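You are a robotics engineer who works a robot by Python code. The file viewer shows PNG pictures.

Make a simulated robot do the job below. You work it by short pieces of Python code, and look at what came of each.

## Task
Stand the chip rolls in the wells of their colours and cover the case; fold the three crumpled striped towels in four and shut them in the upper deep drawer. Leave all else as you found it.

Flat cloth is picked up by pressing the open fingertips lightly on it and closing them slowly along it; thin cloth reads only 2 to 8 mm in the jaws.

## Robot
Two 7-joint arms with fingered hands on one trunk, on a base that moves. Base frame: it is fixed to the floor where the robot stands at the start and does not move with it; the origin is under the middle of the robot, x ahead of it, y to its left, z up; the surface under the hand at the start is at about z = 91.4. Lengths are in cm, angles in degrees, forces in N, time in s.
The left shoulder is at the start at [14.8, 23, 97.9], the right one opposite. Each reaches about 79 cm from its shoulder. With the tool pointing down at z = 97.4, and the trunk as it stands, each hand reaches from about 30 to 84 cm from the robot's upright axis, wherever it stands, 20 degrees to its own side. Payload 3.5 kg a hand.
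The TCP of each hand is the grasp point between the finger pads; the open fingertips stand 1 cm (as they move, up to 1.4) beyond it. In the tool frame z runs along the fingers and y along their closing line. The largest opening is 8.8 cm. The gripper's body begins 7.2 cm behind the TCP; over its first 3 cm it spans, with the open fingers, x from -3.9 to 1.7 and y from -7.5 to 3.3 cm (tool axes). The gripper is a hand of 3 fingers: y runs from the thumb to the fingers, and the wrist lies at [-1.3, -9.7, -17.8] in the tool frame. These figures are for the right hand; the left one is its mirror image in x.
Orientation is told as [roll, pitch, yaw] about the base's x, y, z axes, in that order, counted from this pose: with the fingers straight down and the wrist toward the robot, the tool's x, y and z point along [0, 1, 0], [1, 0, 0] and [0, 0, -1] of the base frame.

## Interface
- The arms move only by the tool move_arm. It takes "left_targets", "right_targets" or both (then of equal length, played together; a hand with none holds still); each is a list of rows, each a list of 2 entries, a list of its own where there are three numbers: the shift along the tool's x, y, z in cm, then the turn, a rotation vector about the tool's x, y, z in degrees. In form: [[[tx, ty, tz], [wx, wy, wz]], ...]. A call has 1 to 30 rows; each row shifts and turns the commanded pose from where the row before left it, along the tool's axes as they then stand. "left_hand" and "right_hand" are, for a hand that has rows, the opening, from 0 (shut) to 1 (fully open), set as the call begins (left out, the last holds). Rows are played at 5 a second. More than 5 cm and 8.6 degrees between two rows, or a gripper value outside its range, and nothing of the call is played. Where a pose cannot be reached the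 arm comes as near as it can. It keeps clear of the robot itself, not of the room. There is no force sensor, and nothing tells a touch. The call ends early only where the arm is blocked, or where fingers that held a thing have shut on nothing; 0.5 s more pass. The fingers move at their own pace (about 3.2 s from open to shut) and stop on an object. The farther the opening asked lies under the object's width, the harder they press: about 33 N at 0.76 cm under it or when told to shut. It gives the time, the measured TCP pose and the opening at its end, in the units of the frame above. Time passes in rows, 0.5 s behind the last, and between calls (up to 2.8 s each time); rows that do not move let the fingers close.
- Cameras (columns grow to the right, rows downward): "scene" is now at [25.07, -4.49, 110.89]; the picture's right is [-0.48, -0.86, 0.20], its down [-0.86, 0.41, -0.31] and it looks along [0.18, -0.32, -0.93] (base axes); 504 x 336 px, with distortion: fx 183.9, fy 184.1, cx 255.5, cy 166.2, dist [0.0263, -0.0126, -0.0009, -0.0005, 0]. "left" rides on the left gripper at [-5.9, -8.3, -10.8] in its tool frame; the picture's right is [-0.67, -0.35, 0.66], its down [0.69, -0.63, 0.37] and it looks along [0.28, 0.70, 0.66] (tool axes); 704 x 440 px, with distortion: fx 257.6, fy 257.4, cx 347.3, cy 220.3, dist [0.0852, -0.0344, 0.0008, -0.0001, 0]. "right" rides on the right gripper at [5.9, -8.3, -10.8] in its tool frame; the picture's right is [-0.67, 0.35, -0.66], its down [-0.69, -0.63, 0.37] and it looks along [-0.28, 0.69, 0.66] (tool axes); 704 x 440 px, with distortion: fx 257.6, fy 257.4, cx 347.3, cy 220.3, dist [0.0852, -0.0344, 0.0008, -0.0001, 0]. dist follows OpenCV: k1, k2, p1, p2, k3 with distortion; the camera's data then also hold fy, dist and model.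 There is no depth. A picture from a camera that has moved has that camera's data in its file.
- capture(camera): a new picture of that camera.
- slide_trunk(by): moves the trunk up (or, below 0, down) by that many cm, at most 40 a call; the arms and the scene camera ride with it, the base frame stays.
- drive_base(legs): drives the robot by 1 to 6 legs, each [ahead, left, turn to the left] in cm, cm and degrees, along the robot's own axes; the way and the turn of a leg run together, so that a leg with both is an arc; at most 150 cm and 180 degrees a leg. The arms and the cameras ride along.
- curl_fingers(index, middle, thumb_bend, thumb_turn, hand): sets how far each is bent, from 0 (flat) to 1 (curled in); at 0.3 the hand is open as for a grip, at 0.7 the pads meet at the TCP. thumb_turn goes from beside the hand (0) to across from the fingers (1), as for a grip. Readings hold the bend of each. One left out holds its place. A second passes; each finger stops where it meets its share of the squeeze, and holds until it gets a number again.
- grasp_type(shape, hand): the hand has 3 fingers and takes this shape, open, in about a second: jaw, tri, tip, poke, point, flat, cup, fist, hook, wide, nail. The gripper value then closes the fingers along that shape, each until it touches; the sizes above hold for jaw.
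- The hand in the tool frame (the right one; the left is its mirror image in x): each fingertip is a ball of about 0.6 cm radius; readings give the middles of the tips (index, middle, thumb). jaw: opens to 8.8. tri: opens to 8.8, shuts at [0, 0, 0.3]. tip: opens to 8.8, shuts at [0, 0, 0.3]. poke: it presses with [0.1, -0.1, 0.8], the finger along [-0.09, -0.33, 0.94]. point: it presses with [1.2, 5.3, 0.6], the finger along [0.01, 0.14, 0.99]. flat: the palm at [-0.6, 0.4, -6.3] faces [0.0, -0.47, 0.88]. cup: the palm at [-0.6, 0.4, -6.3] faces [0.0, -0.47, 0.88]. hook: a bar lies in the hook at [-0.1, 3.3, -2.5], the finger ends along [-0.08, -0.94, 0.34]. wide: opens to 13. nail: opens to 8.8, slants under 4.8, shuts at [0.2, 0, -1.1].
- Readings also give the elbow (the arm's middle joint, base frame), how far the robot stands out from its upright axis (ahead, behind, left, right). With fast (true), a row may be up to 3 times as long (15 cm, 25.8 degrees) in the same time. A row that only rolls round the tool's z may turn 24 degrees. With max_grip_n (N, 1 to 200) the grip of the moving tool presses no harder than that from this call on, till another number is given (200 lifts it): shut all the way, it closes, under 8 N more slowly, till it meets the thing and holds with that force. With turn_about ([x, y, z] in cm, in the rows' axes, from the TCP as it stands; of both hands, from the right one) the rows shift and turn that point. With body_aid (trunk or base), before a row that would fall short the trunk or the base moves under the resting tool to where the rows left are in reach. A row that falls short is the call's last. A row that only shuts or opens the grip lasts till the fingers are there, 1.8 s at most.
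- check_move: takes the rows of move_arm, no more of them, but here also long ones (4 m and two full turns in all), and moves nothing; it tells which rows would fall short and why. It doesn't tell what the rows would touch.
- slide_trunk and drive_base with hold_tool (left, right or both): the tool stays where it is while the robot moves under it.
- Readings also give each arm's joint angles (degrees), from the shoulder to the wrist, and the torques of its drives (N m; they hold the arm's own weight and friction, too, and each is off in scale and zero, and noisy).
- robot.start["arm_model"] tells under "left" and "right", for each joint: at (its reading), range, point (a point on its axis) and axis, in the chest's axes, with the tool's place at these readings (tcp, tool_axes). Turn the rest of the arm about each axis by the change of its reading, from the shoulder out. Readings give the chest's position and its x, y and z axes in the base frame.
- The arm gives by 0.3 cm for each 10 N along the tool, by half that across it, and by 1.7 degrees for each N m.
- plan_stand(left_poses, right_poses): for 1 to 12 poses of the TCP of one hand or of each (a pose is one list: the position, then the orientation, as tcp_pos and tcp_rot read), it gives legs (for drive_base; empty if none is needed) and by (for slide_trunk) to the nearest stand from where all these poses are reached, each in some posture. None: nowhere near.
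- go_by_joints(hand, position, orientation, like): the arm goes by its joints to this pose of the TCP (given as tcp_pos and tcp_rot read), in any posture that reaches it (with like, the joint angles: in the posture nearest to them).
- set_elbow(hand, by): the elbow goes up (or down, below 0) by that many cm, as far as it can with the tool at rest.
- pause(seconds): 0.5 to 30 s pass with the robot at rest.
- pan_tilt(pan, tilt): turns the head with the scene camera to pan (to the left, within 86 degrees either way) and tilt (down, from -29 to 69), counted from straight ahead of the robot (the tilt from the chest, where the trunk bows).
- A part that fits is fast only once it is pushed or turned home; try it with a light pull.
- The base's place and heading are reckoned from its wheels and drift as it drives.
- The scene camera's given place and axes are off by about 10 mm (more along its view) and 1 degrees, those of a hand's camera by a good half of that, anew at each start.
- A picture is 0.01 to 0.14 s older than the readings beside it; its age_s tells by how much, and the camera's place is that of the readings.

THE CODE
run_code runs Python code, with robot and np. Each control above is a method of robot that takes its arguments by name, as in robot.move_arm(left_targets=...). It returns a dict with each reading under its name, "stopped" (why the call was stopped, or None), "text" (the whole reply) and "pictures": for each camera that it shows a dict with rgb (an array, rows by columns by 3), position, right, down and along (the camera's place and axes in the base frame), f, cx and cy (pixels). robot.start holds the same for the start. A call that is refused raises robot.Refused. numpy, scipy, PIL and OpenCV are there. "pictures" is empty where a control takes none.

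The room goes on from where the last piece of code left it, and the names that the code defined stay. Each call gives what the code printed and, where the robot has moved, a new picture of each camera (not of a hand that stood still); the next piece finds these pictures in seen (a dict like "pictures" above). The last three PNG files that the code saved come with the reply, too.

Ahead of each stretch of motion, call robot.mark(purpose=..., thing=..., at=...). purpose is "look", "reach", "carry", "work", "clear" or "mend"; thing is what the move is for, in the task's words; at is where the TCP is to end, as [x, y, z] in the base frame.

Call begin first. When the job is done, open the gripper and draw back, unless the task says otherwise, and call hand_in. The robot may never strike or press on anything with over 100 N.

Request:
begin()

```text
The code runs in /workdir/runs/start0.
time: 0.0
left_tcp_pos: [53.13, 6.89, 98.23]
left_tcp_rot: [0.1, 0.1, 0.1]
left_grip_width: 8.77
left_shape: jaw
left_bend: [0.3, 0.3, 0.3, 0.97]
left_fingertips: [[-0.43, 4.92, 0.24], [0.84, 5.01, 0.33], [0.02, -5.02, 0.14]]
left_joint angles: [138.4, 62.3, -77.7, 114.2, 121.0, -107.8, 117.4]
left_joint torques: [9.52, 2.06, 4.57, -2.81, -0.4, -0.14, 0.02]
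left_elbow: [37.4, 36.2, 113.1]
right_tcp_pos: [43.78, -35.02, 113.18]
right_tcp_rot: [0.0, 0.0, 0.1]
right_grip_width: 8.76
right_shape: jaw
right_bend: [0.3, 0.3, 0.3, 0.97]
right_fingertips: [[0.54, 4.91, 0.22], [-0.95, 5.03, 0.29], [-0.06, -4.93, 0.1]]
right_joint angles: [158.2, 104.3, -76.6, 105.2, 155.5, -135.9, 87.8]
right_joint torques: [6.7, -7.5, 2.43, -2.84, -0.22, 0.06, 0.0]
right_elbow: [20.3, -50.2, 110.0]
trunk travel left (down, up): [-6.6, 38.9]
robot x, y, heading: [0.17, 0.15, 0.2]
stands out: [60.0, 26.0, 42.0, 57.0]
chest position: [9.06, -0.09, 96.71]
chest axes: [[0.9213, 0.0003, -0.389], [0.0, 1.0, 0.0009], [0.389, -0.0009, 0.9212]]
head pan, tilt: [-31.2, 51.9]
at 0 s; pictures: scene, right, left
```

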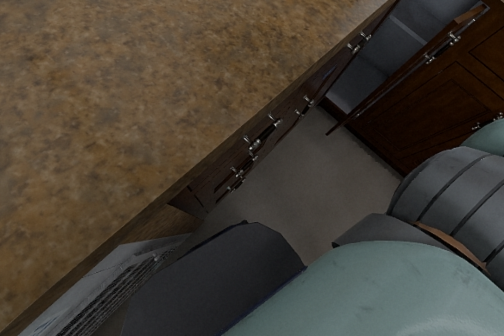

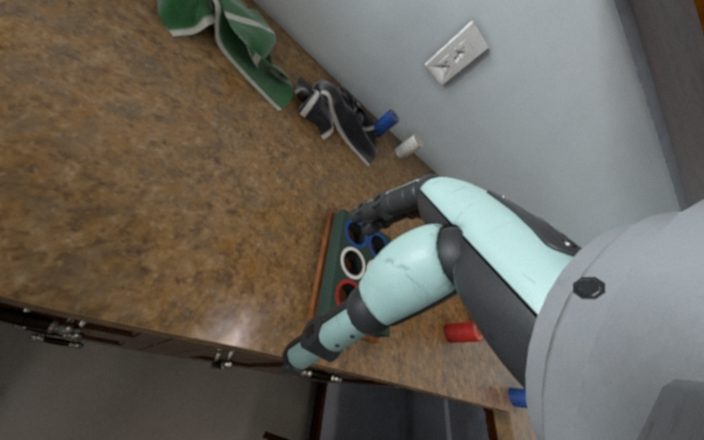

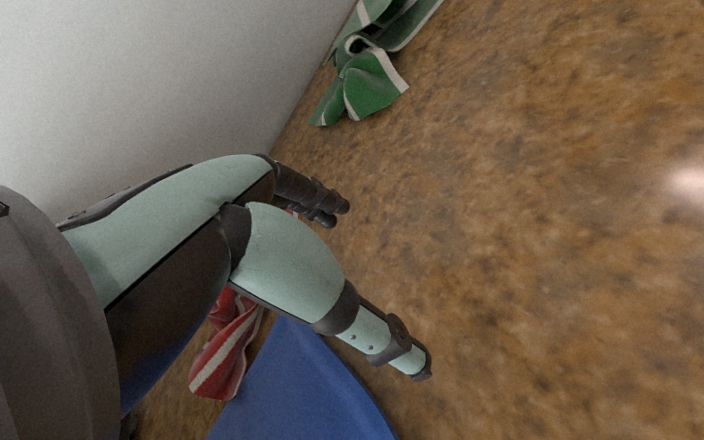

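```python
import json
def show(d,ind=0):
    for k,v in d.items():
        if isinstance(v,dict):
            print(' '*ind+k+':'); show(v,ind+2)
        elif isinstance(v,np.ndarray) and v.size>20: print(' '*ind+k,v.shape)
        else: print(' '*ind+str(k),v)
show(robot.start)
print([m for m in dir(robot) if not m.startswith('_')])
```

```text
stopped None
text time: 0.0
left_tcp_pos: [53.13, 6.89, 98.23]
left_tcp_rot: [0.1, 0.1, 0.1]
left_grip_width: 8.77
left_shape: jaw
left_bend: [0.3, 0.3, 0.3, 0.97]
left_fingertips: [[-0.43, 4.92, 0.24], [0.84, 5.01, 0.33], [0.02, -5.02, 0.14]]
left_joint angles: [138.4, 62.3, -77.7, 114.2, 121.0, -107.8, 117.4]
left_joint torques: [9.52, 2.06, 4.57, -2.81, -0.4, -0.14, 0.02]
left_elbow: [37.4, 36.2, 113.1]
right_tcp_pos: [43.78, -35.02, 113.18]
right_tcp_rot: [0.0, 0.0, 0.1]
right_grip_width: 8.76
right_shape: jaw
right_bend: [0.3, 0.3, 0.3, 0.97]
right_fingertips: [[0.54, 4.91, 0.22], [-0.95, 5.03, 0.29], [-0.06, -4.93, 0.1]]
right_joint angles: [158.2, 104.3, -76.6, 105.2, 155.5, -135.9, 87.8]
right_joint torques: [6.7, -7.5, 2.43, -2.84, -0.22, 0.06, 0.0]
right_elbow: [20.3, -50.2, 110.0]
trunk travel left (down, up): [-6.6, 38.9]
robot x, y, heading: [0.17, 0.15, 0.2]
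stands out: [60.0, 26.0, 42.0, 57.0]
chest position: [9.06, -0.09, 96.71]
chest axes: [[0.9213, 0.0003, -0.389], [0.0, 1.0, 0.0009], [0.389, -0.0009, 0.9212]]
head pan, tilt: [-31.2, 51.9]
time 0.0
left_tcp_pos [53.13, 6.89, 98.23]
left_tcp_rot [0.1, 0.1, 0.1]
left_grip_width 8.77
left_shape jaw
left_bend [0.3, 0.3, 0.3, 0.97]
left_fingertips [[-0.43, 4.92, 0.24], [0.84, 5.01, 0.33], [0.02, -5.02, 0.14]]
left_joint angles [138.4, 62.3, -77.7, 114.2, 121.0, -107.8, 117.4]
left_joint torques [9.52, 2.06, 4.57, -2.81, -0.4, -0.14, 0.02]
left_elbow [37.4, 36.2, 113.1]
right_tcp_pos [43.78, -35.02, 113.18]
right_tcp_rot [0.0, 0.0, 0.1]
right_grip_width 8.76
right_shape jaw
right_bend [0.3, 0.3, 0.3, 0.97]
right_fingertips [[0.54, 4.91, 0.22], [-0.95, 5.03, 0.29], [-0.06, -4.93, 0.1]]
right_joint angles [158.2, 104.3, -76.6, 105.2, 155.5, -135.9, 87.8]
right_joint torques [6.7, -7.5, 2.43, -2.84, -0.22, 0.06, 0.0]
right_elbow [20.3, -50.2, 110.0]
trunk travel left (down, up) [-6.6, 38.9]
robot x, y, heading [0.17, 0.15, 0.2]
stands out [60.0, 26.0, 42.0, 57.0]
chest position [9.06, -0.09, 96.71]
chest axes [[0.9213, 0.0003, -0.389], [0.0, 1.0, 0.0009], [0.389, -0.0009, 0.9212]]
head pan, tilt [-31.2, 51.9]
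pictures:
  scene:
    position [ 25.07  -4.49 110.89]
    right [-0.4776 -0.8553  0.2009]
    down [-0.86    0.4083 -0.3062]
    along [ 0.1798 -0.319  -0.9306]
    f 183.9
    cx 255.5
    cy 166.2
    fy 184.1
    dist [ 0.0263 -0.0126 -0.0009 -0.0005  0.    ]
    model radial
    age_s 0.033
    rgb (336, 504, 3)
  right:
    position [ 35.55 -29.09 123.88]
    right [ 0.351  -0.6704  0.6538]
    down [-0.6283 -0.6863 -0.3664]
    along [ 0.6943 -0.2821 -0.6621]
    f 257.6
    cx 347.3
    cy 220.3
    fy 257.4
    dist [ 0.0852 -0.0344  0.0008 -0.0001  0.    ]
    model radial
    age_s 0.022
    rgb (440, 704, 3)
  left:
    position [ 44.91   0.83 108.91]
    right [-0.3489 -0.6687 -0.6566]
    down [-0.6314  0.6855 -0.3626]
    along [ 0.6926  0.2881 -0.6614]
    f 257.6
    cx 347.3
    cy 220.3
    fy 257.4
    dist [ 0.0852 -0.0344  0.0008 -0.0001  0.    ]
    model radial
    age_s 0.027
    rgb (440, 704, 3)
arm_model:
  left:
    at [138.43, 62.32, -77.68, 114.25, 120.98, -107.81, 117.38]
    range [[-66.0, 170.0], [-23.0, 147.0], [-147.0, 147.0], [2.0, 144.0], [-164.0, 164.0], [-164.0, 164.0], [-172.0, 172.0]]
    point [[3.55, 17.39, -0.02], [4.85, 23.1, 3.31], [9.06, 27.81, 9.77], [19.72, 36.34, 26.08], [22.03, 27.63, 29.36], [23.59, 8.34, 31.25], [28.36, 8.35, 28.5]]
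    axis [[0.001, -0.9556, -0.2947], [-0.751, -0.1953, 0.6307], [-0.4651, -0.5215, -0.7153], [0.8337, 0.0136, -0.552], [-0.0803, 0.9921, -0.0969], [-0.8174, 0.3973, -0.4173], [-0.8668, -0.0004, 0.4987]]
    slides [False, False, False, False, False, False, False]
    tcp [39.48, 7.08, 18.69]
    tool_axes [[-0.0008, 1.0, -0.0006], [0.9199, 0.001, 0.3921], [0.3921, -0.0002, -0.9199]]
  right:
    at [158.23, 104.3, -76.59, 105.24, 155.46, -135.88, 87.75]
    range [[-66.0, 170.0], [-23.0, 147.0], [-147.0, 147.0], [2.0, 144.0], [-164.0, 164.0], [-164.0, 164.0], [-172.0, 172.0]]
    point [[3.53, -17.21, 0.01], [4.25, -22.81, 3.69], [4.41, -31.3, 6.77], [5.17, -50.14, 16.63], [6.53, -47.24, 25.68], [9.08, -36.07, 41.38], [13.85, -36.07, 38.64]]
    axis [[-0.0017, -0.9551, 0.2963], [0.9302, -0.1103, -0.3501], [0.0168, -0.94, 0.3407], [-0.9899, 0.0324, 0.1382], [0.1316, 0.5748, 0.8077], [0.8647, -0.0321, 0.5012], [0.8671, 0.0001, -0.4981]]
    slides [False, False, False, False, False, False, False]
    tcp [24.98, -34.81, 28.83]
    tool_axes [[-0.0011, 1.0, -0.0018], [0.9197, 0.0017, 0.3928], [0.3928, -0.0012, -0.9196]]
['Refused', 'start']
at 0 s; pictures: none, as the robot has not moved
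```

```python
import cv2, os
from PIL import Image
from scipy.spatial.transform import Rotation as Rot
np.set_printoptions(precision=2,suppress=True,linewidth=160)
def save(pic,name,s=2):
    im=pic['rgb'] if isinstance(pic,dict) else pic
    if s!=1: im=cv2.resize(im,None,fx=s,fy=s,interpolation=cv2.INTER_CUBIC)
    Image.fromarray(im).save(name+'.png')
def K(p): return np.array([[p['f'],0,p['cx']],[0,p.get('fy',p['f']),p['cy']],[0,0,1.]])
def Rc(p): return np.array([p['right'],p['down'],p['along']],float)
def ray(p,u,v):
    n=cv2.undistortPoints(np.array([[[u,v]]],float),K(p),np.array(p['dist'],float))[0,0]
    d=Rc(p).T@np.array([n[0],n[1],1.]); return d/np.linalg.norm(d)
def bp(p,u,v,z=91.4):
    d=ray(p,u,v); o=np.array(p['position'],float); return o+d*(z-o[2])/d[2]
def proj(p,P):
    P=np.atleast_2d(np.array(P,float)); c=(P-np.array(p['position']))@Rc(p).T
    x=c[:,0]/c[:,2]; y=c[:,1]/c[:,2]; k1,k2,p1,p2,k3=p['dist']; r2=x*x+y*y
    f=1+k1*r2+k2*r2*r2
    xd=x*f+2*p1*x*y+p2*(r2+2*x*x); yd=y*f+p1*(r2+2*y*y)+2*p2*x*y
    uv=np.stack([p['f']*xd+p['cx'],p['fy']*yd+p['cy']],1)
    uv[(c[:,2]<=0.1)|(r2>3.3)]=-1e4
    return uv
def tri(obs):
    A=np.zeros((3,3));b=np.zeros(3)
    for p,u,v in obs:
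        d=ray(p,u,v);M=np.eye(3)-np.outer(d,d);A+=M;b+=M@np.array(p['position'])
    X=np.linalg.solve(A,b)
    return X,[float(np.linalg.norm(np.cross(X-np.array(p['position']),ray(p,u,v)))) for p,u,v in obs]
robot.mark(purpose='look',thing='the counter',at=[53,7,98])
S={}
r=robot.pan_tilt(pan=0,tilt=5); print(r['text']); S['a']=r['pictures']['scene'] if 'scene' in r['pictures'] else robot.capture(camera='scene')['pictures']['scene']
save(S['a'],'a')
```

```text
time: 1.6
left_tcp_pos: [53.16, 6.94, 98.23]
left_tcp_rot: [0.2, 0.1, 0.1]
left_grip_width: 8.77
left_shape: jaw
left_bend: [0.3, 0.3, 0.3, 0.97]
left_fingertips: [[-0.43, 4.92, 0.24], [0.84, 5.01, 0.33], [0.02, -5.02, 0.14]]
left_joint angles: [138.4, 62.4, -77.7, 114.2, 121.0, -107.8, 117.3]
left_joint torques: [9.4, 1.91, 4.85, -2.74, -0.39, -0.1, 0.02]
left_elbow: [37.4, 36.3, 113.1]
right_tcp_pos: [43.76, -35.04, 113.18]
right_tcp_rot: [0.1, 0.1, 0.1]
right_grip_width: 8.77
right_shape: jaw
right_bend: [0.3, 0.3, 0.3, 0.97]
right_fingertips: [[0.54, 4.91, 0.22], [-0.95, 5.03, 0.29], [-0.06, -4.93, 0.1]]
right_joint angles: [158.3, 104.3, -76.6, 105.2, 155.6, -136.0, 87.8]
right_joint torques: [6.84, -7.65, 2.33, -2.9, -0.21, 0.03, 0.0]
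right_elbow: [20.3, -50.2, 110.0]
trunk travel left (down, up): [-6.6, 38.9]
robot x, y, heading: [0.17, 0.15, 0.2]
stands out: [60.0, 26.0, 42.0, 57.0]
chest position: [9.06, -0.09, 96.71]
chest axes: [[0.9212, 0.0003, -0.389], [0.0, 1.0, 0.0009], [0.389, -0.0009, 0.9212]]
head pan, tilt: [0.1, 5.0]
at 2 s; pictures: scene, a.png
```

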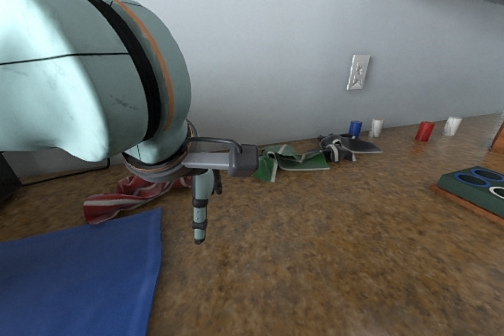

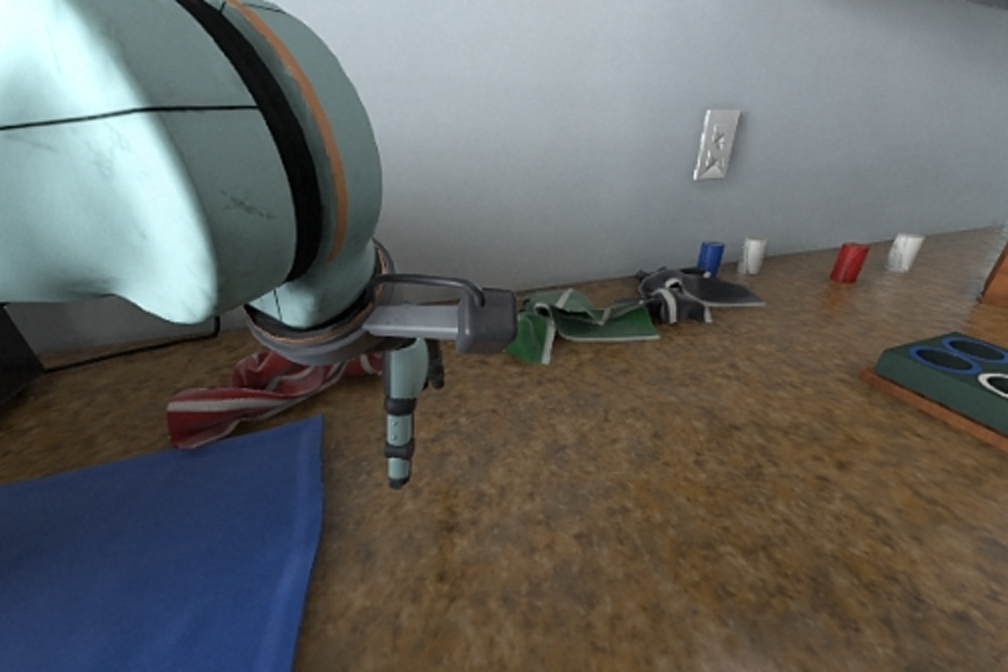

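```python
def head(pan,tilt):
    r=robot.pan_tilt(pan=pan,tilt=tilt)
    return r['pictures']['scene'] if 'scene' in r['pictures'] else robot.capture(camera='scene')['pictures']['scene']
S['b']=head(-55,-5); save(S['b'],'b')
S['c']=head(55,-5); save(S['c'],'c')
```

```text
at 5 s; pictures: scene, b.png, c.png
```

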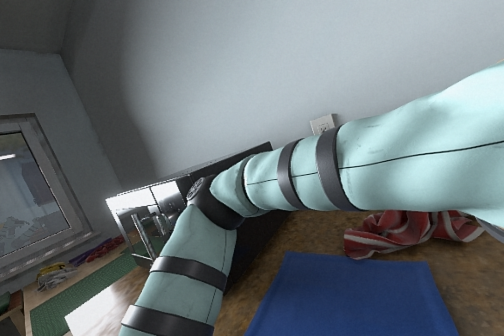

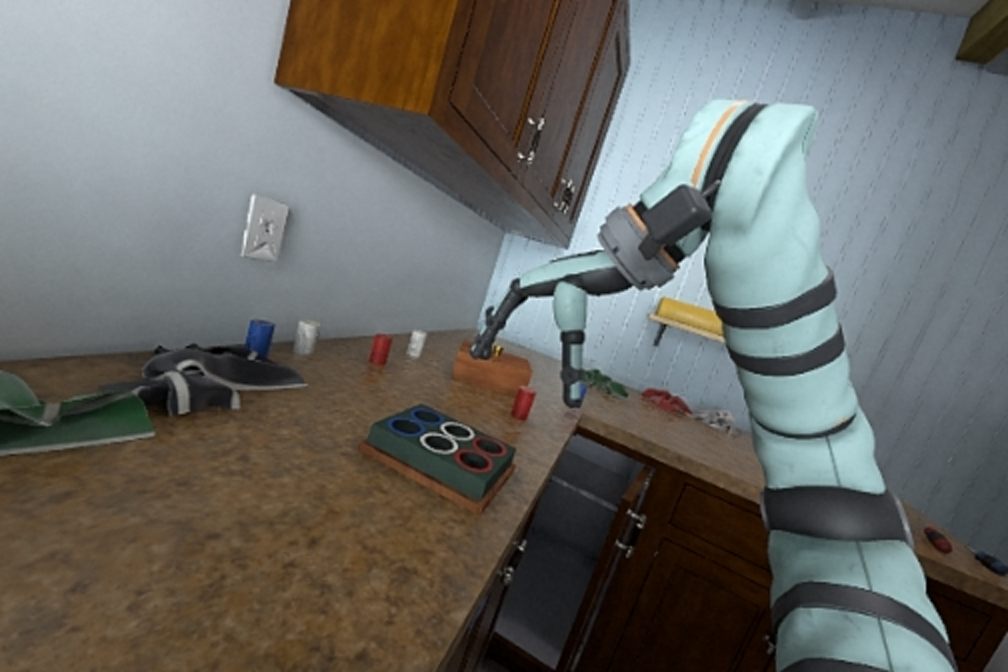

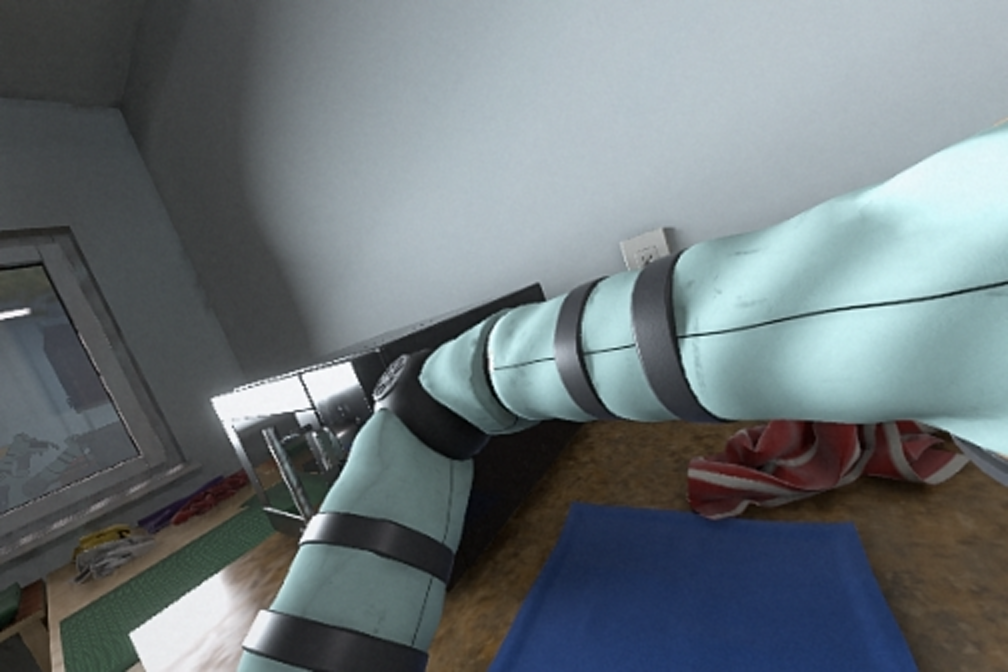

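```python
b=S['b'];a=S['a'];c=S['c']
print(b['position'],a['position'])
for n,(u,v) in dict(blue=(257,362),white=(304,355),red=(378,365),white2=(413,358),red2=(519,418),blue2=(578,408),lidL=(455,378),lidR=(520,395),caseA=(361,448),caseB=(481,512),caseC=(516,467),edge1=(440,670),edge2=(578,417),wall1=(0,360),wall2=(478,331),edge3=(1000,595)).items():
    print(n,bp(b,u/2,v/2))
for n,(u,v) in dict(wall1=(520,292),wall2=(1000,227),wall0=(50,355),blueA=(322,416),blueB=(295,668),red=(180,447),green=(548,362),dark=(690,322)).items():
    print(n,bp(a,u/2,v/2))
for n,(u,v) in dict(bl1=(577,504),bl2=(853,524),mw1=(585,424),mw2=(452,585)).items():
    print(n,bp(c,u/2,v/2))
s0=robot.start['pictures']['scene']
for uv in [(0,335),(190,172),(390,2)]: print(bp(s0,*uv))
for z in [135,140,145]:
    print(z,[bp(b,u/2,v/2,z) for u,v in [(276,84),(430,115),(568,247),(503,232)]])
```

```text
[ 27.77  -8.51 120.75] [ 31.49  -0.09 117.19]
blue [ 98.49 -37.43  91.4 ]
white [102.39 -47.29  91.4 ]
red [ 96.94 -61.55  91.4 ]
white2 [101.73 -75.5   91.4 ]
red2 [ 66.32 -78.57  91.4 ]
blue2 [  65.14 -107.4    91.4 ]
lidL [ 88.21 -78.89  91.4 ]
lidR [ 76.   -92.39  91.4 ]
caseA [ 67.26 -39.96  91.4 ]
caseB [ 49.21 -46.3   91.4 ]
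caseC [ 53.77 -60.38  91.4 ]
edge1 [ 38.76 -29.97  91.4 ]
edge2 [  61.49 -100.04   91.4 ]
wall1 [98.56 -9.78 91.4 ]
wall2 [ 137.76 -142.     91.4 ]
edge3 [ -24.55 -130.95   91.4 ]
wall1 [96.42 -1.66 91.4 ]
wall2 [ 150.85 -155.09   91.4 ]
wall0 [73.69 61.27 91.4 ]
blueA [61.55 19.72 91.4 ]
blueB [40.9  11.79 91.4 ]
red [57.26 30.96 91.4 ]
green [71.95 -4.81 91.4 ]
dark [ 83.58 -28.1   91.4 ]
bl1 [52.67 42.86 91.4 ]
bl2 [62.28 18.67 91.4 ]
mw1 [69.79 56.35 91.4 ]
mw2 [36.19 46.78 91.4 ]
[25.68 12.25 91.4 ]
[31.28 -4.54 91.4 ]
[ 47.35 -53.37  91.4 ]
135 [array([ 92.18, -29.33, 135.  ]), array([ 67.04, -36.1 , 135.  ]), array([  88.33, -111.41,  135.  ]), array([ 118.67, -114.94,  135.  ])]
140 [array([114.78, -36.63, 140.  ]), array([ 80.82, -45.78, 140.  ]), array([ 109.58, -147.51,  140.  ]), array([ 150.56, -152.28,  140.  ])]
145 [array([137.38, -43.94, 145.  ]), array([ 94.6 , -55.46, 145.  ]), array([ 130.83, -183.61,  145.  ]), array([ 182.46, -189.63,  145.  ])]
at 5 s; pictures: none, as the robot has not moved
```

```python
robot.mark(purpose='look',thing='the counter with the chip rolls and towels',at=[53,7,128])
r=robot.slide_trunk(by=30); print(r['text'])
S['d']=head(10,35); save(S['d'],'d')
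S['e']=head(-45,32); save(S['e'],'e')
print(S['d']['position'])
```

```text
time: 9.7
left_tcp_pos: [53.19, 6.87, 128.08]
left_tcp_rot: [0.0, 0.0, 0.0]
left_grip_width: 8.77
left_shape: jaw
left_bend: [0.3, 0.3, 0.3, 0.97]
left_fingertips: [[-0.43, 4.92, 0.24], [0.84, 5.01, 0.33], [0.02, -5.02, 0.14]]
left_joint angles: [111.2, 49.3, -83.6, 92.9, 107.6, -90.1, 96.8]
left_joint torques: [12.24, 4.3, 5.3, -1.79, -0.28, -0.12, 0.07]
left_elbow: [29.0, 33.2, 144.8]
right_tcp_pos: [43.88, -35.06, 143.06]
right_tcp_rot: [-0.1, 0.1, 0.1]
right_grip_width: 8.77
right_shape: jaw
right_bend: [0.3, 0.3, 0.3, 0.97]
right_fingertips: [[0.54, 4.91, 0.22], [-0.95, 5.03, 0.29], [-0.06, -4.93, 0.1]]
right_joint angles: [106.6, 90.0, -60.6, 94.5, 134.1, -114.0, 69.0]
right_joint torques: [13.47, 0.49, 3.38, -2.26, -0.11, 0.17, 0.04]
right_elbow: [14.3, -48.7, 144.0]
trunk travel left (down, up): [-36.6, 8.9]
robot x, y, heading: [0.17, 0.15, 0.2]
stands out: [60.0, 26.0, 40.0, 56.0]
chest position: [-1.98, -0.11, 129.19]
chest axes: [[0.9997, 0.0, -0.0248], [0.0, 1.0, 0.0008], [0.0248, -0.0008, 0.9997]]
head pan, tilt: [54.9, -5.0]
[ 10.4    1.62 150.95]
at 13 s; pictures: scene, right, left, d.png, e.png
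```

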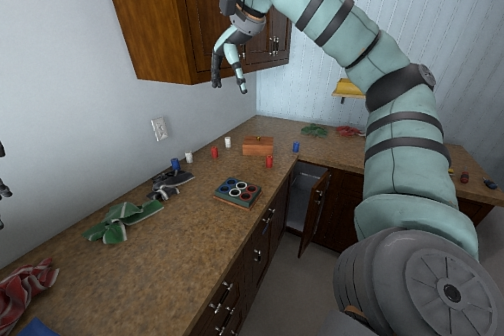

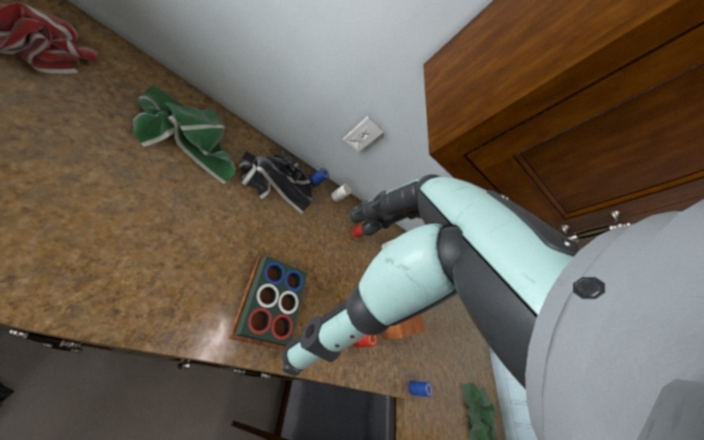

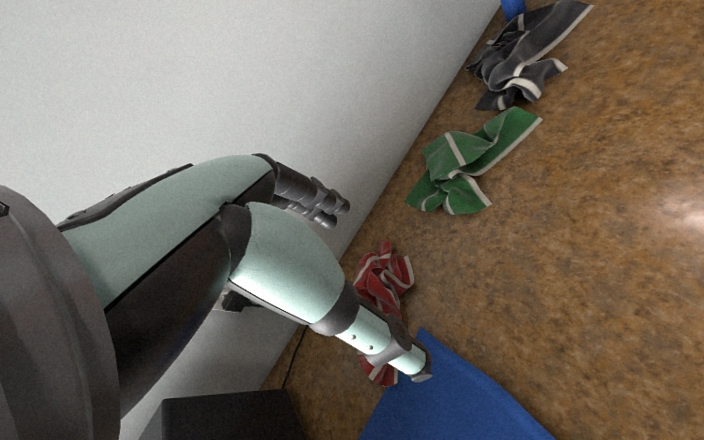

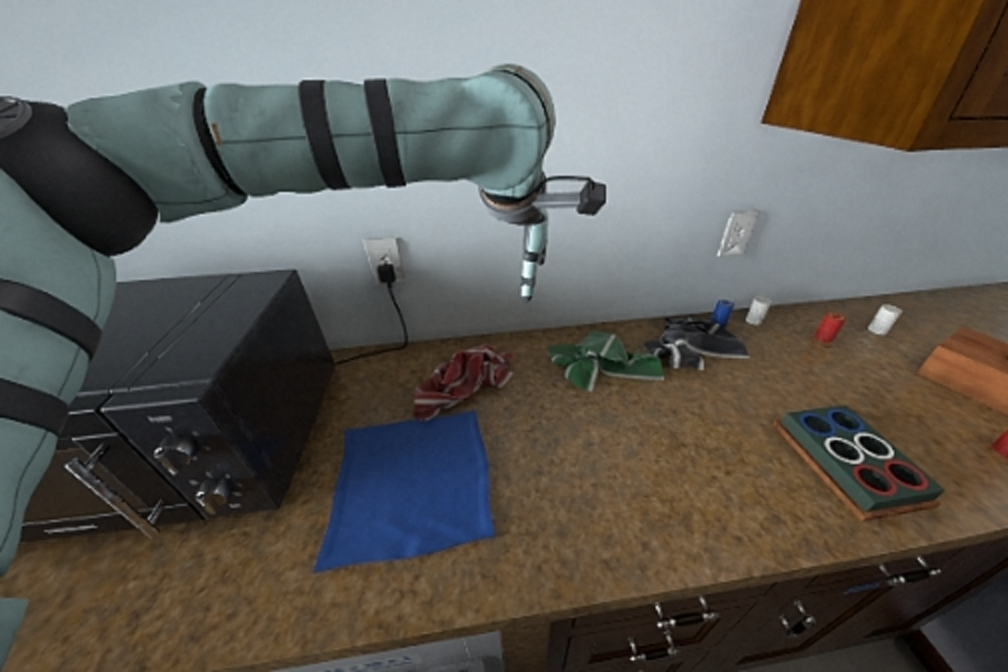

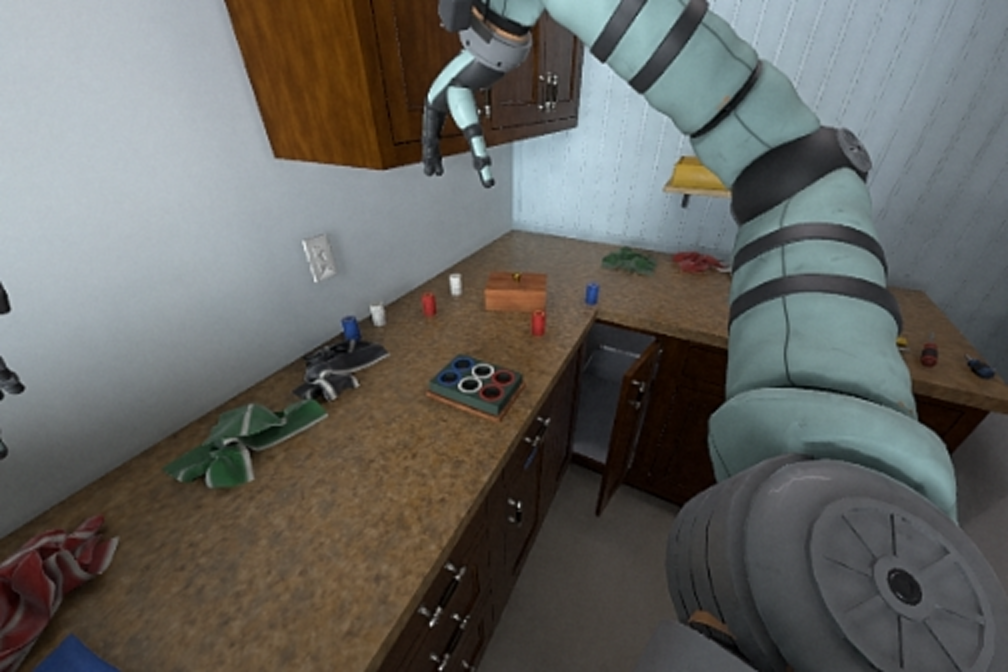

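```python
d=S['d'];e=S['e']
S['R0']=seen['right'];S['L0']=seen['left']
E=[bp(d,u/2,v/2) for u,v in [(250,655),(600,597),(1000,530)]]+[bp(e,u/2,v/2) for u,v in [(365,668),(596,309)]]
E=np.array(E);print(E)
pf=np.polyfit(E[:,1],E[:,0],1);print(pf,np.degrees(np.arctan(-pf[0])))
TH=np.degrees(np.arctan(-pf[0]))
def setTH(t):
    global TH,CU,CV
    TH=t;CU=np.array([np.cos(np.radians(t)),np.sin(np.radians(t)),0]);CV=np.array([-CU[1],CU[0],0])
setTH(TH)
def W(u,v,z): return u*CU+v*CV+np.array([0,0,z])
def C(P): P=np.array(P,float); return np.stack([P@CU,P@CV,P[...,2]],-1)
def ortho(p,u0,u1,v0,v1,z=91.4,s=8,grid=10,name=None):
    # image: up=+u, left=+v
    us=u1-(np.arange(int((u1-u0)*s))+.5)/s; vs=v1-(np.arange(int((v1-v0)*s))+.5)/s
    U,V=np.meshgrid(us,vs,indexing='ij')
    P=U[...,None]*CU+V[...,None]*CV+np.array([0,0,z])
    uv=proj(p,P.reshape(-1,3)).reshape(U.shape+(2,)).astype(np.float32)
    im=cv2.remap(p['rgb'],uv[...,0],uv[...,1],cv2.INTER_CUBIC)
    if grid:
        ov=im.copy()
        for u in np.arange(np.ceil(u0/grid)*grid,u1,grid):
            y=int((u1-u)*s);cv2.line(ov,(0,y),(im.shape[1],y),(255,255,255),1)
        for v in np.arange(np.ceil(v0/grid)*grid,v1,grid):
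            x=int((v1-v)*s);cv2.line(ov,(x,0),(x,im.shape[0]),(255,255,255),1)
        im=cv2.addWeighted(ov,.25,im,.75,0)
        for u in np.arange(np.ceil(u0/grid)*grid,u1,grid):
            y=int((u1-u)*s);cv2.putText(im,'%g'%u,(2,y-2),0,.4,(255,255,0),1)
        for v in np.arange(np.ceil(v0/grid)*grid,v1,grid):
            x=int((v1-v)*s);cv2.putText(im,'%g'%v,(x+2,12),0,.4,(0,255,255),1)
    if name: Image.fromarray(im).save(name+'.png')
    return im
ortho(d,20,100,-100,50,name='od');ortho(e,-60,100,-190,10,s=6,name='oe');ortho(S['R0'],20,100,-140,20,name='or')
```

```text
[[  18.11   36.22   91.4 ]
 [  31.85   -6.7    91.4 ]
 [  51.44  -68.82   91.4 ]
 [  30.99   -6.61   91.4 ]
 [  62.63 -103.95   91.4 ]]
[-0.32 29.45] 17.67623359309327
at 13 s; pictures: od.png, oe.png, or.png
```

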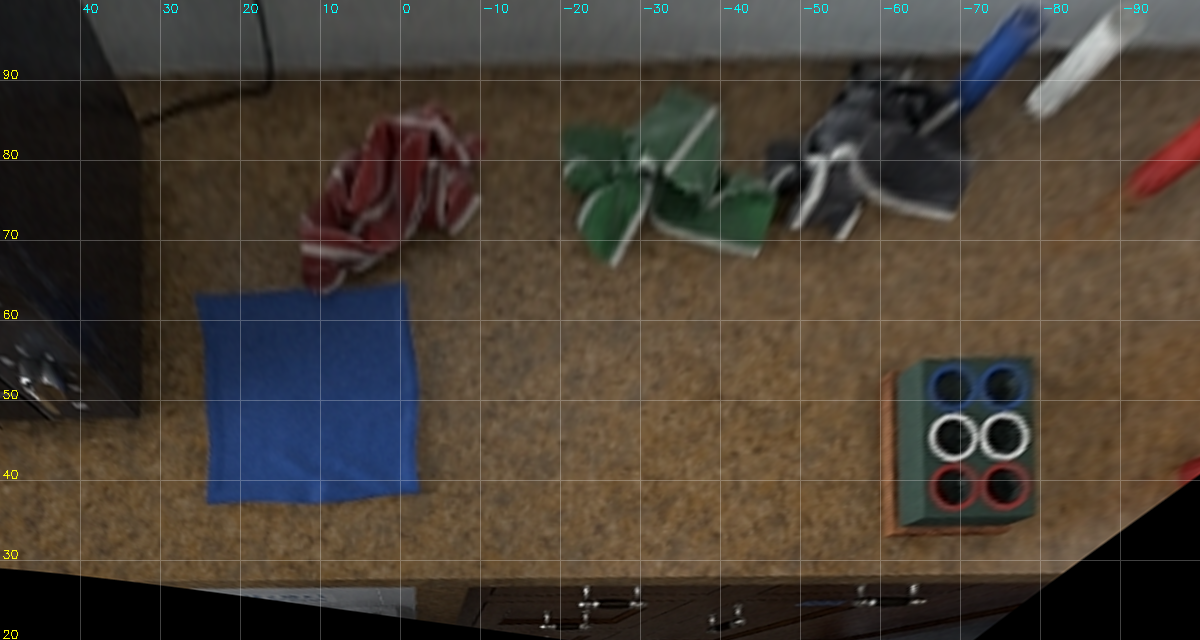

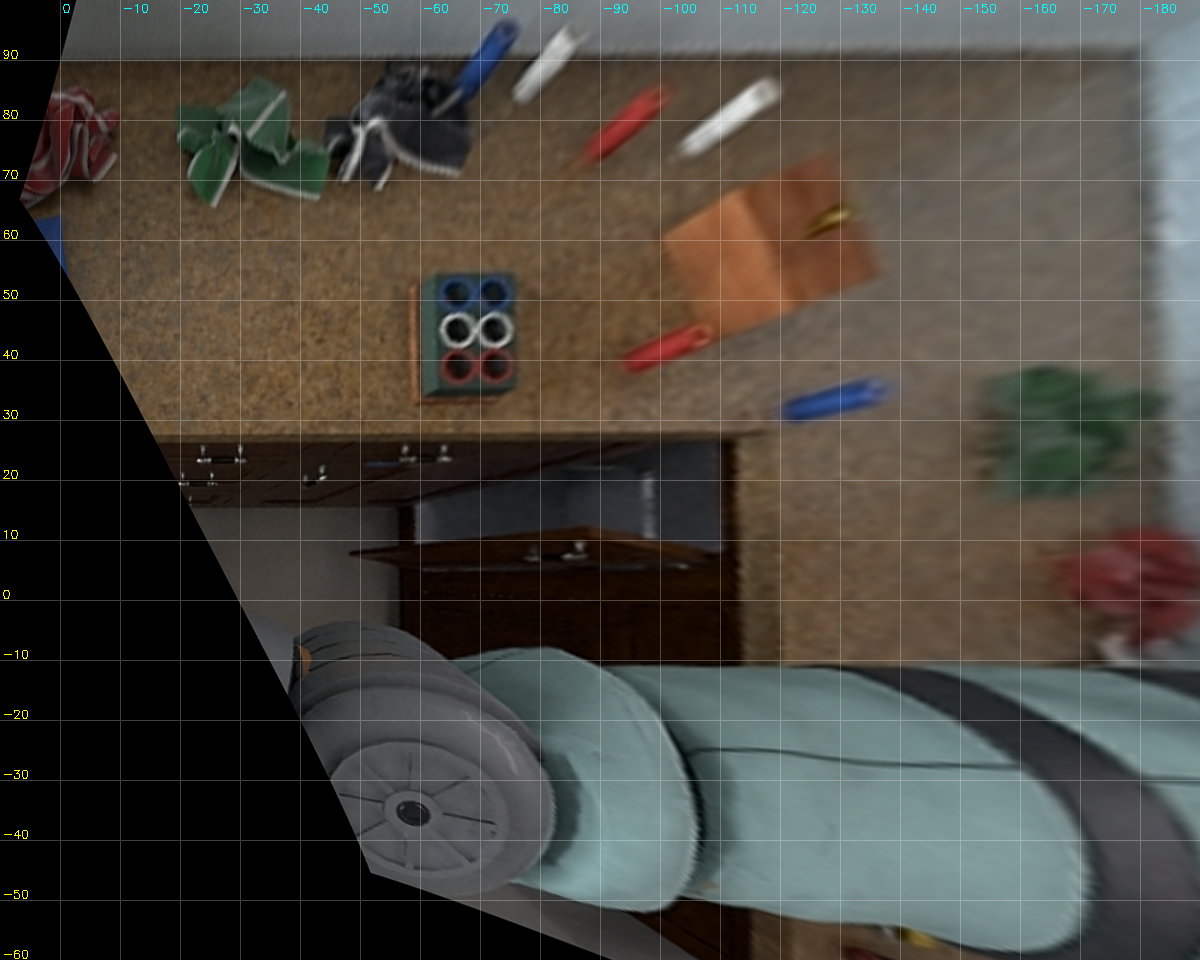

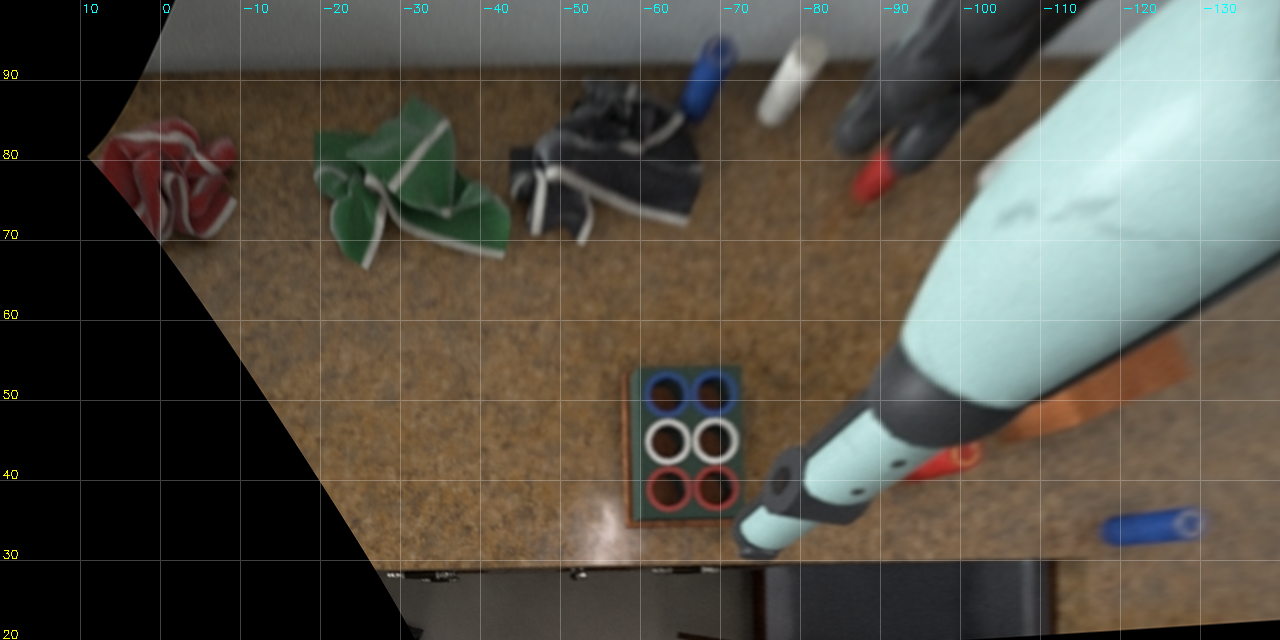

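```python
from scipy.optimize import least_squares
import copy
CAL={k:np.zeros(6) for k in ['scene','left','right']}
STAND={0:np.zeros(3)}   # odometry correction per stand: dx,dy,dtheta(deg) about base origin
cur_stand=0
ZC=91.4
def tag(p,cam,stand=None):
    p=dict(p);p['cam']=cam;p['stand']=cur_stand if stand is None else stand;return p
def cor(p,cal=None,st=None):
    c=(CAL if cal is None else cal)[p['cam']]
    R=Rc(p).T; U,_,Vt=np.linalg.svd(R);R=U@Vt
    pos=np.array(p['position'],float)+R@c[:3]; R=R@Rot.from_rotvec(np.radians(c[3:])).as_matrix()
    if st is not None:
        Rz=Rot.from_euler('z',st[2],degrees=True).as_matrix();pos=Rz@pos+np.array([st[0],st[1],0]);R=Rz@R
    q=dict(p);q['position']=pos;q['right'],q['down'],q['along']=R.T;return q
DB={}
for k in 'abcde': DB[k]=tag(S[k],'scene')
DB['s0']=tag(robot.start['pictures']['scene'],'scene')
DB['Rs']=tag(robot.start['pictures']['right'],'right');DB['Ls']=tag(robot.start['pictures']['left'],'left')
DB['R0']=tag(S['R0'],'right');DB['L0']=tag(S['L0'],'left')
def counter_mask(p):
    hsv=cv2.cvtColor(cv2.GaussianBlur(p['rgb'],(0,0),1.5),cv2.COLOR_RGB2HSV)
    m=((hsv[...,0]>=9)&(hsv[...,0]<=25)&(hsv[...,1]>45)&(hsv[...,1]<200)&(hsv[...,2]>45)).astype(np.uint8)*255
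    m=cv2.morphologyEx(m,cv2.MORPH_CLOSE,np.ones((5,5),np.uint8))
    return cv2.erode(m,np.ones((3,3),np.uint8))
BOX=(30,90,-130,45);SS=4
def oprep(p):
    q=cor(p,st=STAND[p['stand']])
    g=cv2.cvtColor(p['rgb'],cv2.COLOR_RGB2GRAY).astype(np.float32)
    q['rgb']=np.log(g+5); o=ortho(q,*BOX,z=ZC,s=SS*2,grid=0); o=cv2.resize(o,None,fx=.5,fy=.5,interpolation=cv2.INTER_AREA)
    q['rgb']=counter_mask(p); m=ortho(q,*BOX,z=ZC,s=SS,grid=0)>200
    mf=m.astype(np.float32)
    lo=cv2.GaussianBlur(o*mf,(0,0),7)/(cv2.GaussianBlur(mf,(0,0),7)+1e-4)
    hp=cv2.GaussianBlur((o-lo)*mf,(0,0),1.0)
    return q,hp,m
def match(A,B,rad=16,h=16,step=16,thr=.6):
    qa,ia,ma=A;qb,ib,mb=B;out=[]
    for y in range(h,ia.shape[0]-h,step):
        for x in range(h,ia.shape[1]-h,step):
            if ma[y-h:y+h+1,x-h:x+h+1].mean()<.99 or mb[y-h:y+h+1,x-h:x+h+1].mean()<.9: continue
            y0=max(0,y-h-rad);x0=max(0,x-h-rad)
            T=ia[y-h:y+h+1,x-h:x+h+1];I=ib[y0:y+h+rad+1,x0:x+h+rad+1]
            cc=cv2.matchTemplate(I,T,cv2.TM_CCOEFF_NORMED);_,mx,_,(px,py)=cv2.minMaxLoc(cc)
            if mx<thr or px in(0,cc.shape[1]-1) or py in(0,cc.shape[0]-1):continue
            dx=.5*(cc[py,px-1]-cc[py,px+1])/(cc[py,px-1]-2*mx+cc[py,px+1]);dy=.5*(cc[py-1,px]-cc[py+1,px])/(cc[py-1,px]-2*mx+cc[py+1,px])
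            xb=x0+px+dx+h;yb=y0+py+dy+h
            Pa=W(BOX[1]-(y+.5)/SS,BOX[3]-(x+.5)/SS,ZC);Pb=W(BOX[1]-(yb+.5)/SS,BOX[3]-(xb+.5)/SS,ZC)
            out.append(np.r_[proj(qa,Pa)[0],proj(qb,Pb)[0],mx])
    return np.array(out)
def norm_pts(p,uv):
    n=cv2.undistortPoints(np.ascontiguousarray(uv,float).reshape(-1,1,2),K(p),np.array(p['dist'],float))[:,0]
    return np.c_[n,np.ones(len(n))]
MATCH={}
def do_matches(keys,pairs=None,**kw):
    O={k:oprep(DB[k]) for k in keys}
    if pairs is None: pairs=[(a,b) for i,a in enumerate(keys) for b in keys[i+1:]]
    for a,b in pairs:
        m=match(O[a],O[b],**kw)
        if len(m)>=5: MATCH[a,b]=(norm_pts(DB[a],m[:,:2]),norm_pts(DB[b],m[:,2:4]))
def solve(fix_cal=False,verbose=True):
    global ZC
    sts=[k for k in STAND if k!=0]
    def unpack(x):
        cal={k:x[6*i:6*i+6] for i,k in enumerate(['scene','left','right'])}
        st={0:np.zeros(3)};st.update({k:x[19+3*i:22+3*i] for i,k in enumerate(sts)})
        return cal,x[18],st
    x0=np.r_[CAL['scene'],CAL['left'],CAL['right'],ZC,np.array([STAND[k] for k in sts]).ravel()]
    def res(x,det=False):
        cal,z,st=unpack(x);out=[];Q={k:cor(DB[k],cal,st[DB[k]['stand']]) for k in set(sum(MATCH.keys(),()))};D={}
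        for (a,b),(na,nb) in MATCH.items():
            P=[];dist=0
            for q,n in((Q[a],na),(Q[b],nb)):
                dd=n@Rc(q);t=(z-q['position'][2])/dd[:,2];P.append(q['position']+dd*t[:,None])
                L=np.linalg.norm(dd,axis=1)*t; dist=dist+(L*L/(q['position'][2]-z)/q['f'])**2
            e=(P[0]-P[1])[:,:2];D[a,b]=e
            out.append((e/np.sqrt(dist*.1+.05**2)[:,None]).ravel()*min(1,np.sqrt(25/len(e))))
        if det:return D
        pri=np.r_[x[:6]/[.8,.8,1.5,1,1,1],x[6:12]/.5,x[12:18]/.5,(x[18]-91.4)/.3]
        if fix_cal: pri=np.r_[pri,(x[:19]-x0[:19])*1e3]
        return np.r_[np.concatenate(out),pri]
    s=least_squares(res,x0,loss='soft_l1',f_scale=1.5)
    cal,ZC,st=unpack(s.x);CAL.update(cal);STAND.update(st)
    if verbose:
        sd=np.sqrt(np.diag(np.linalg.pinv(s.jac.T@s.jac)))
        print(CAL,ZC,STAND);print('sd',sd)
        print({k:(len(e),round(float(np.median(np.linalg.norm(e,axis=1))),2)) for k,e in res(s.x,True).items()})
do_matches(list(DB));solve()
MATCH={};do_matches(list(DB),rad=5);solve()
```

```text
{'scene': array([ 0.45,  0.45,  0.78,  0.12, -0.84,  0.59]), 'left': array([-0.73,  0.51,  0.34,  0.04,  0.23, -0.02]), 'right': array([ 0.4 , -0.13, -1.17, -0.43,  0.03,  0.22])} 91.31801749496917 {0: array([0., 0., 0.])}
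sd [0.03 0.04 0.01 0.02 0.02 0.02 0.04 0.04 0.04 0.04 0.03 0.03 0.05 0.05 0.04 0.04 0.03 0.03 0.04]
{('a', 'b'): (62, 0.06), ('a', 'c'): (5, 0.05), ('a', 'd'): (104, 0.03), ('a', 'e'): (86, 0.06), ('a', 's0'): (14, 0.04), ('a', 'Rs'): (61, 0.05), ('a', 'Ls'): (19, 0.03), ('a', 'R0'): (75, 0.05), ('a', 'L0'): (55, 0.04), ('b', 'd'): (90, 0.09), ('b', 'e'): (91, 0.06), ('b', 'Rs'): (41, 0.05), ('b', 'R0'): (62, 0.04), ('b', 'L0'): (21, 0.03), ('c', 'd'): (6, 0.06), ('c', 'L0'): (6, 0.12), ('d', 'e'): (147, 0.07), ('d', 's0'): (21, 0.03), ('d', 'Rs'): (65, 0.04), ('d', 'Ls'): (22, 0.04), ('d', 'R0'): (96, 0.05), ('d', 'L0'): (71, 0.04), ('e', 's0'): (17, 0.06), ('e', 'Rs'): (61, 0.04), ('e', 'Ls'): (19, 0.03), ('e', 'R0'): (98, 0.05), ('e', 'L0'): (54, 0.04), ('s0', 'Rs'): (5, 0.04), ('s0', 'R0'): (8, 0.03), ('s0', 'L0'): (6, 0.03), ('Rs', 'Ls'): (7, 0.01), ('Rs', 'R0'): (53, 0.02), ('Rs', 'L0'): (30, 0.03), ('Ls', 'R0'): (13, 0.02), ('Ls', 'L0'): (14, 0.02), ('R0', 'L0'): (45, 0.03)}
{'scene': array([ 0.48,  0.45,  0.78,  0.13, -0.85,  0.61]), 'left': array([-0.72,  0.49,  0.34,  0.05,  0.23, -0.01]), 'right': array([ 0.4 , -0.14, -1.18, -0.45,  0.05,  0.22])} 91.31918195270867 {0: array([0., 0., 0.])}
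sd [0.03 0.04 0.01 0.02 0.02 0.02 0.04 0.04 0.04 0.04 0.03 0.03 0.05 0.05 0.04 0.04 0.04 0.03 0.04]
{('a', 'b'): (60, 0.04), ('a', 'c'): (5, 0.03), ('a', 'd'): (96, 0.02), ('a', 'e'): (87, 0.05), ('a', 's0'): (11, 0.04), ('a', 'Rs'): (60, 0.02), ('a', 'Ls'): (17, 0.01), ('a', 'R0'): (83, 0.03), ('a', 'L0'): (52, 0.02), ('b', 'd'): (85, 0.06), ('b', 'e'): (80, 0.04), ('b', 'Rs'): (42, 0.03), ('b', 'R0'): (62, 0.03), ('b', 'L0'): (19, 0.02), ('c', 'd'): (6, 0.06), ('c', 'L0'): (6, 0.09), ('d', 'e'): (153, 0.06), ('d', 's0'): (20, 0.04), ('d', 'Rs'): (66, 0.02), ('d', 'Ls'): (22, 0.02), ('d', 'R0'): (100, 0.03), ('d', 'L0'): (66, 0.03), ('e', 's0'): (15, 0.05), ('e', 'Rs'): (64, 0.04), ('e', 'Ls'): (21, 0.02), ('e', 'R0'): (106, 0.05), ('e', 'L0'): (54, 0.03), ('s0', 'R0'): (5, 0.05), ('s0', 'L0'): (5, 0.03), ('Rs', 'Ls'): (7, 0.01), ('Rs', 'R0'): (62, 0.02), ('Rs', 'L0'): (33, 0.02), ('Ls', 'R0'): (12, 0.01), ('Ls', 'L0'): (16, 0.01), ('R0', 'L0'): (43, 0.02)}
at 13 s; pictures: none, as the robot has not moved
```

```python
def Q(k):
    p=DB[k];return cor(p,st=STAND[p['stand']])
def crop(p,x0,y0,x1,y1,s=6,name=None,gain=1.0,step=10):
    im=p['rgb'][y0:y1,x0:x1]
    if gain!=1: im=(255*(im/255.)**(1/gain)).astype(np.uint8)
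    im=cv2.resize(im,None,fx=s,fy=s,interpolation=cv2.INTER_CUBIC)
    for x in range((x0//step+1)*step,x1,step):
        X=int((x-x0+.5)*s);cv2.line(im,(X,0),(X,6),(0,255,255),1);cv2.putText(im,str(x),(X-10,18),0,.35,(0,255,255),1)
    for y in range((y0//step+1)*step,y1,step):
        Y=int((y-y0+.5)*s);cv2.line(im,(0,Y),(6,Y),(255,255,0),1);cv2.putText(im,str(y),(8,Y+4),0,.35,(255,255,0),1)
    if name: Image.fromarray(im).save(name+'.png')
    return im
d=Q('d');e=Q('e')
E=np.array([bp(d,u/2,v/2,ZC) for u,v in [(250,655),(600,597),(1000,530)]]+[bp(e,u/2,v/2,ZC) for u,v in [(365,668),(596,309)]])
pf=np.polyfit(E[:,1],E[:,0],1);setTH(np.degrees(np.arctan(-pf[0])));print(TH,C(E))
crop(e,160,110,400,290,s=5,name='c1',gain=1.3)
crop(Q('R0'),210,150,510,420,s=4,name='c2',gain=1.2)
crop(Q('b'),110,150,400,336,s=4,name='c3',gain=1.3)
```

```text
17.88844572733064 [[  28.7    29.42   91.32]
 [  28.63  -15.37   91.32]
 [  28.24  -78.11   91.32]
 [  28.06  -15.86   91.32]
 [  28.72 -116.5    91.32]]
at 13 s; pictures: c1.png, c2.png, c3.png
```

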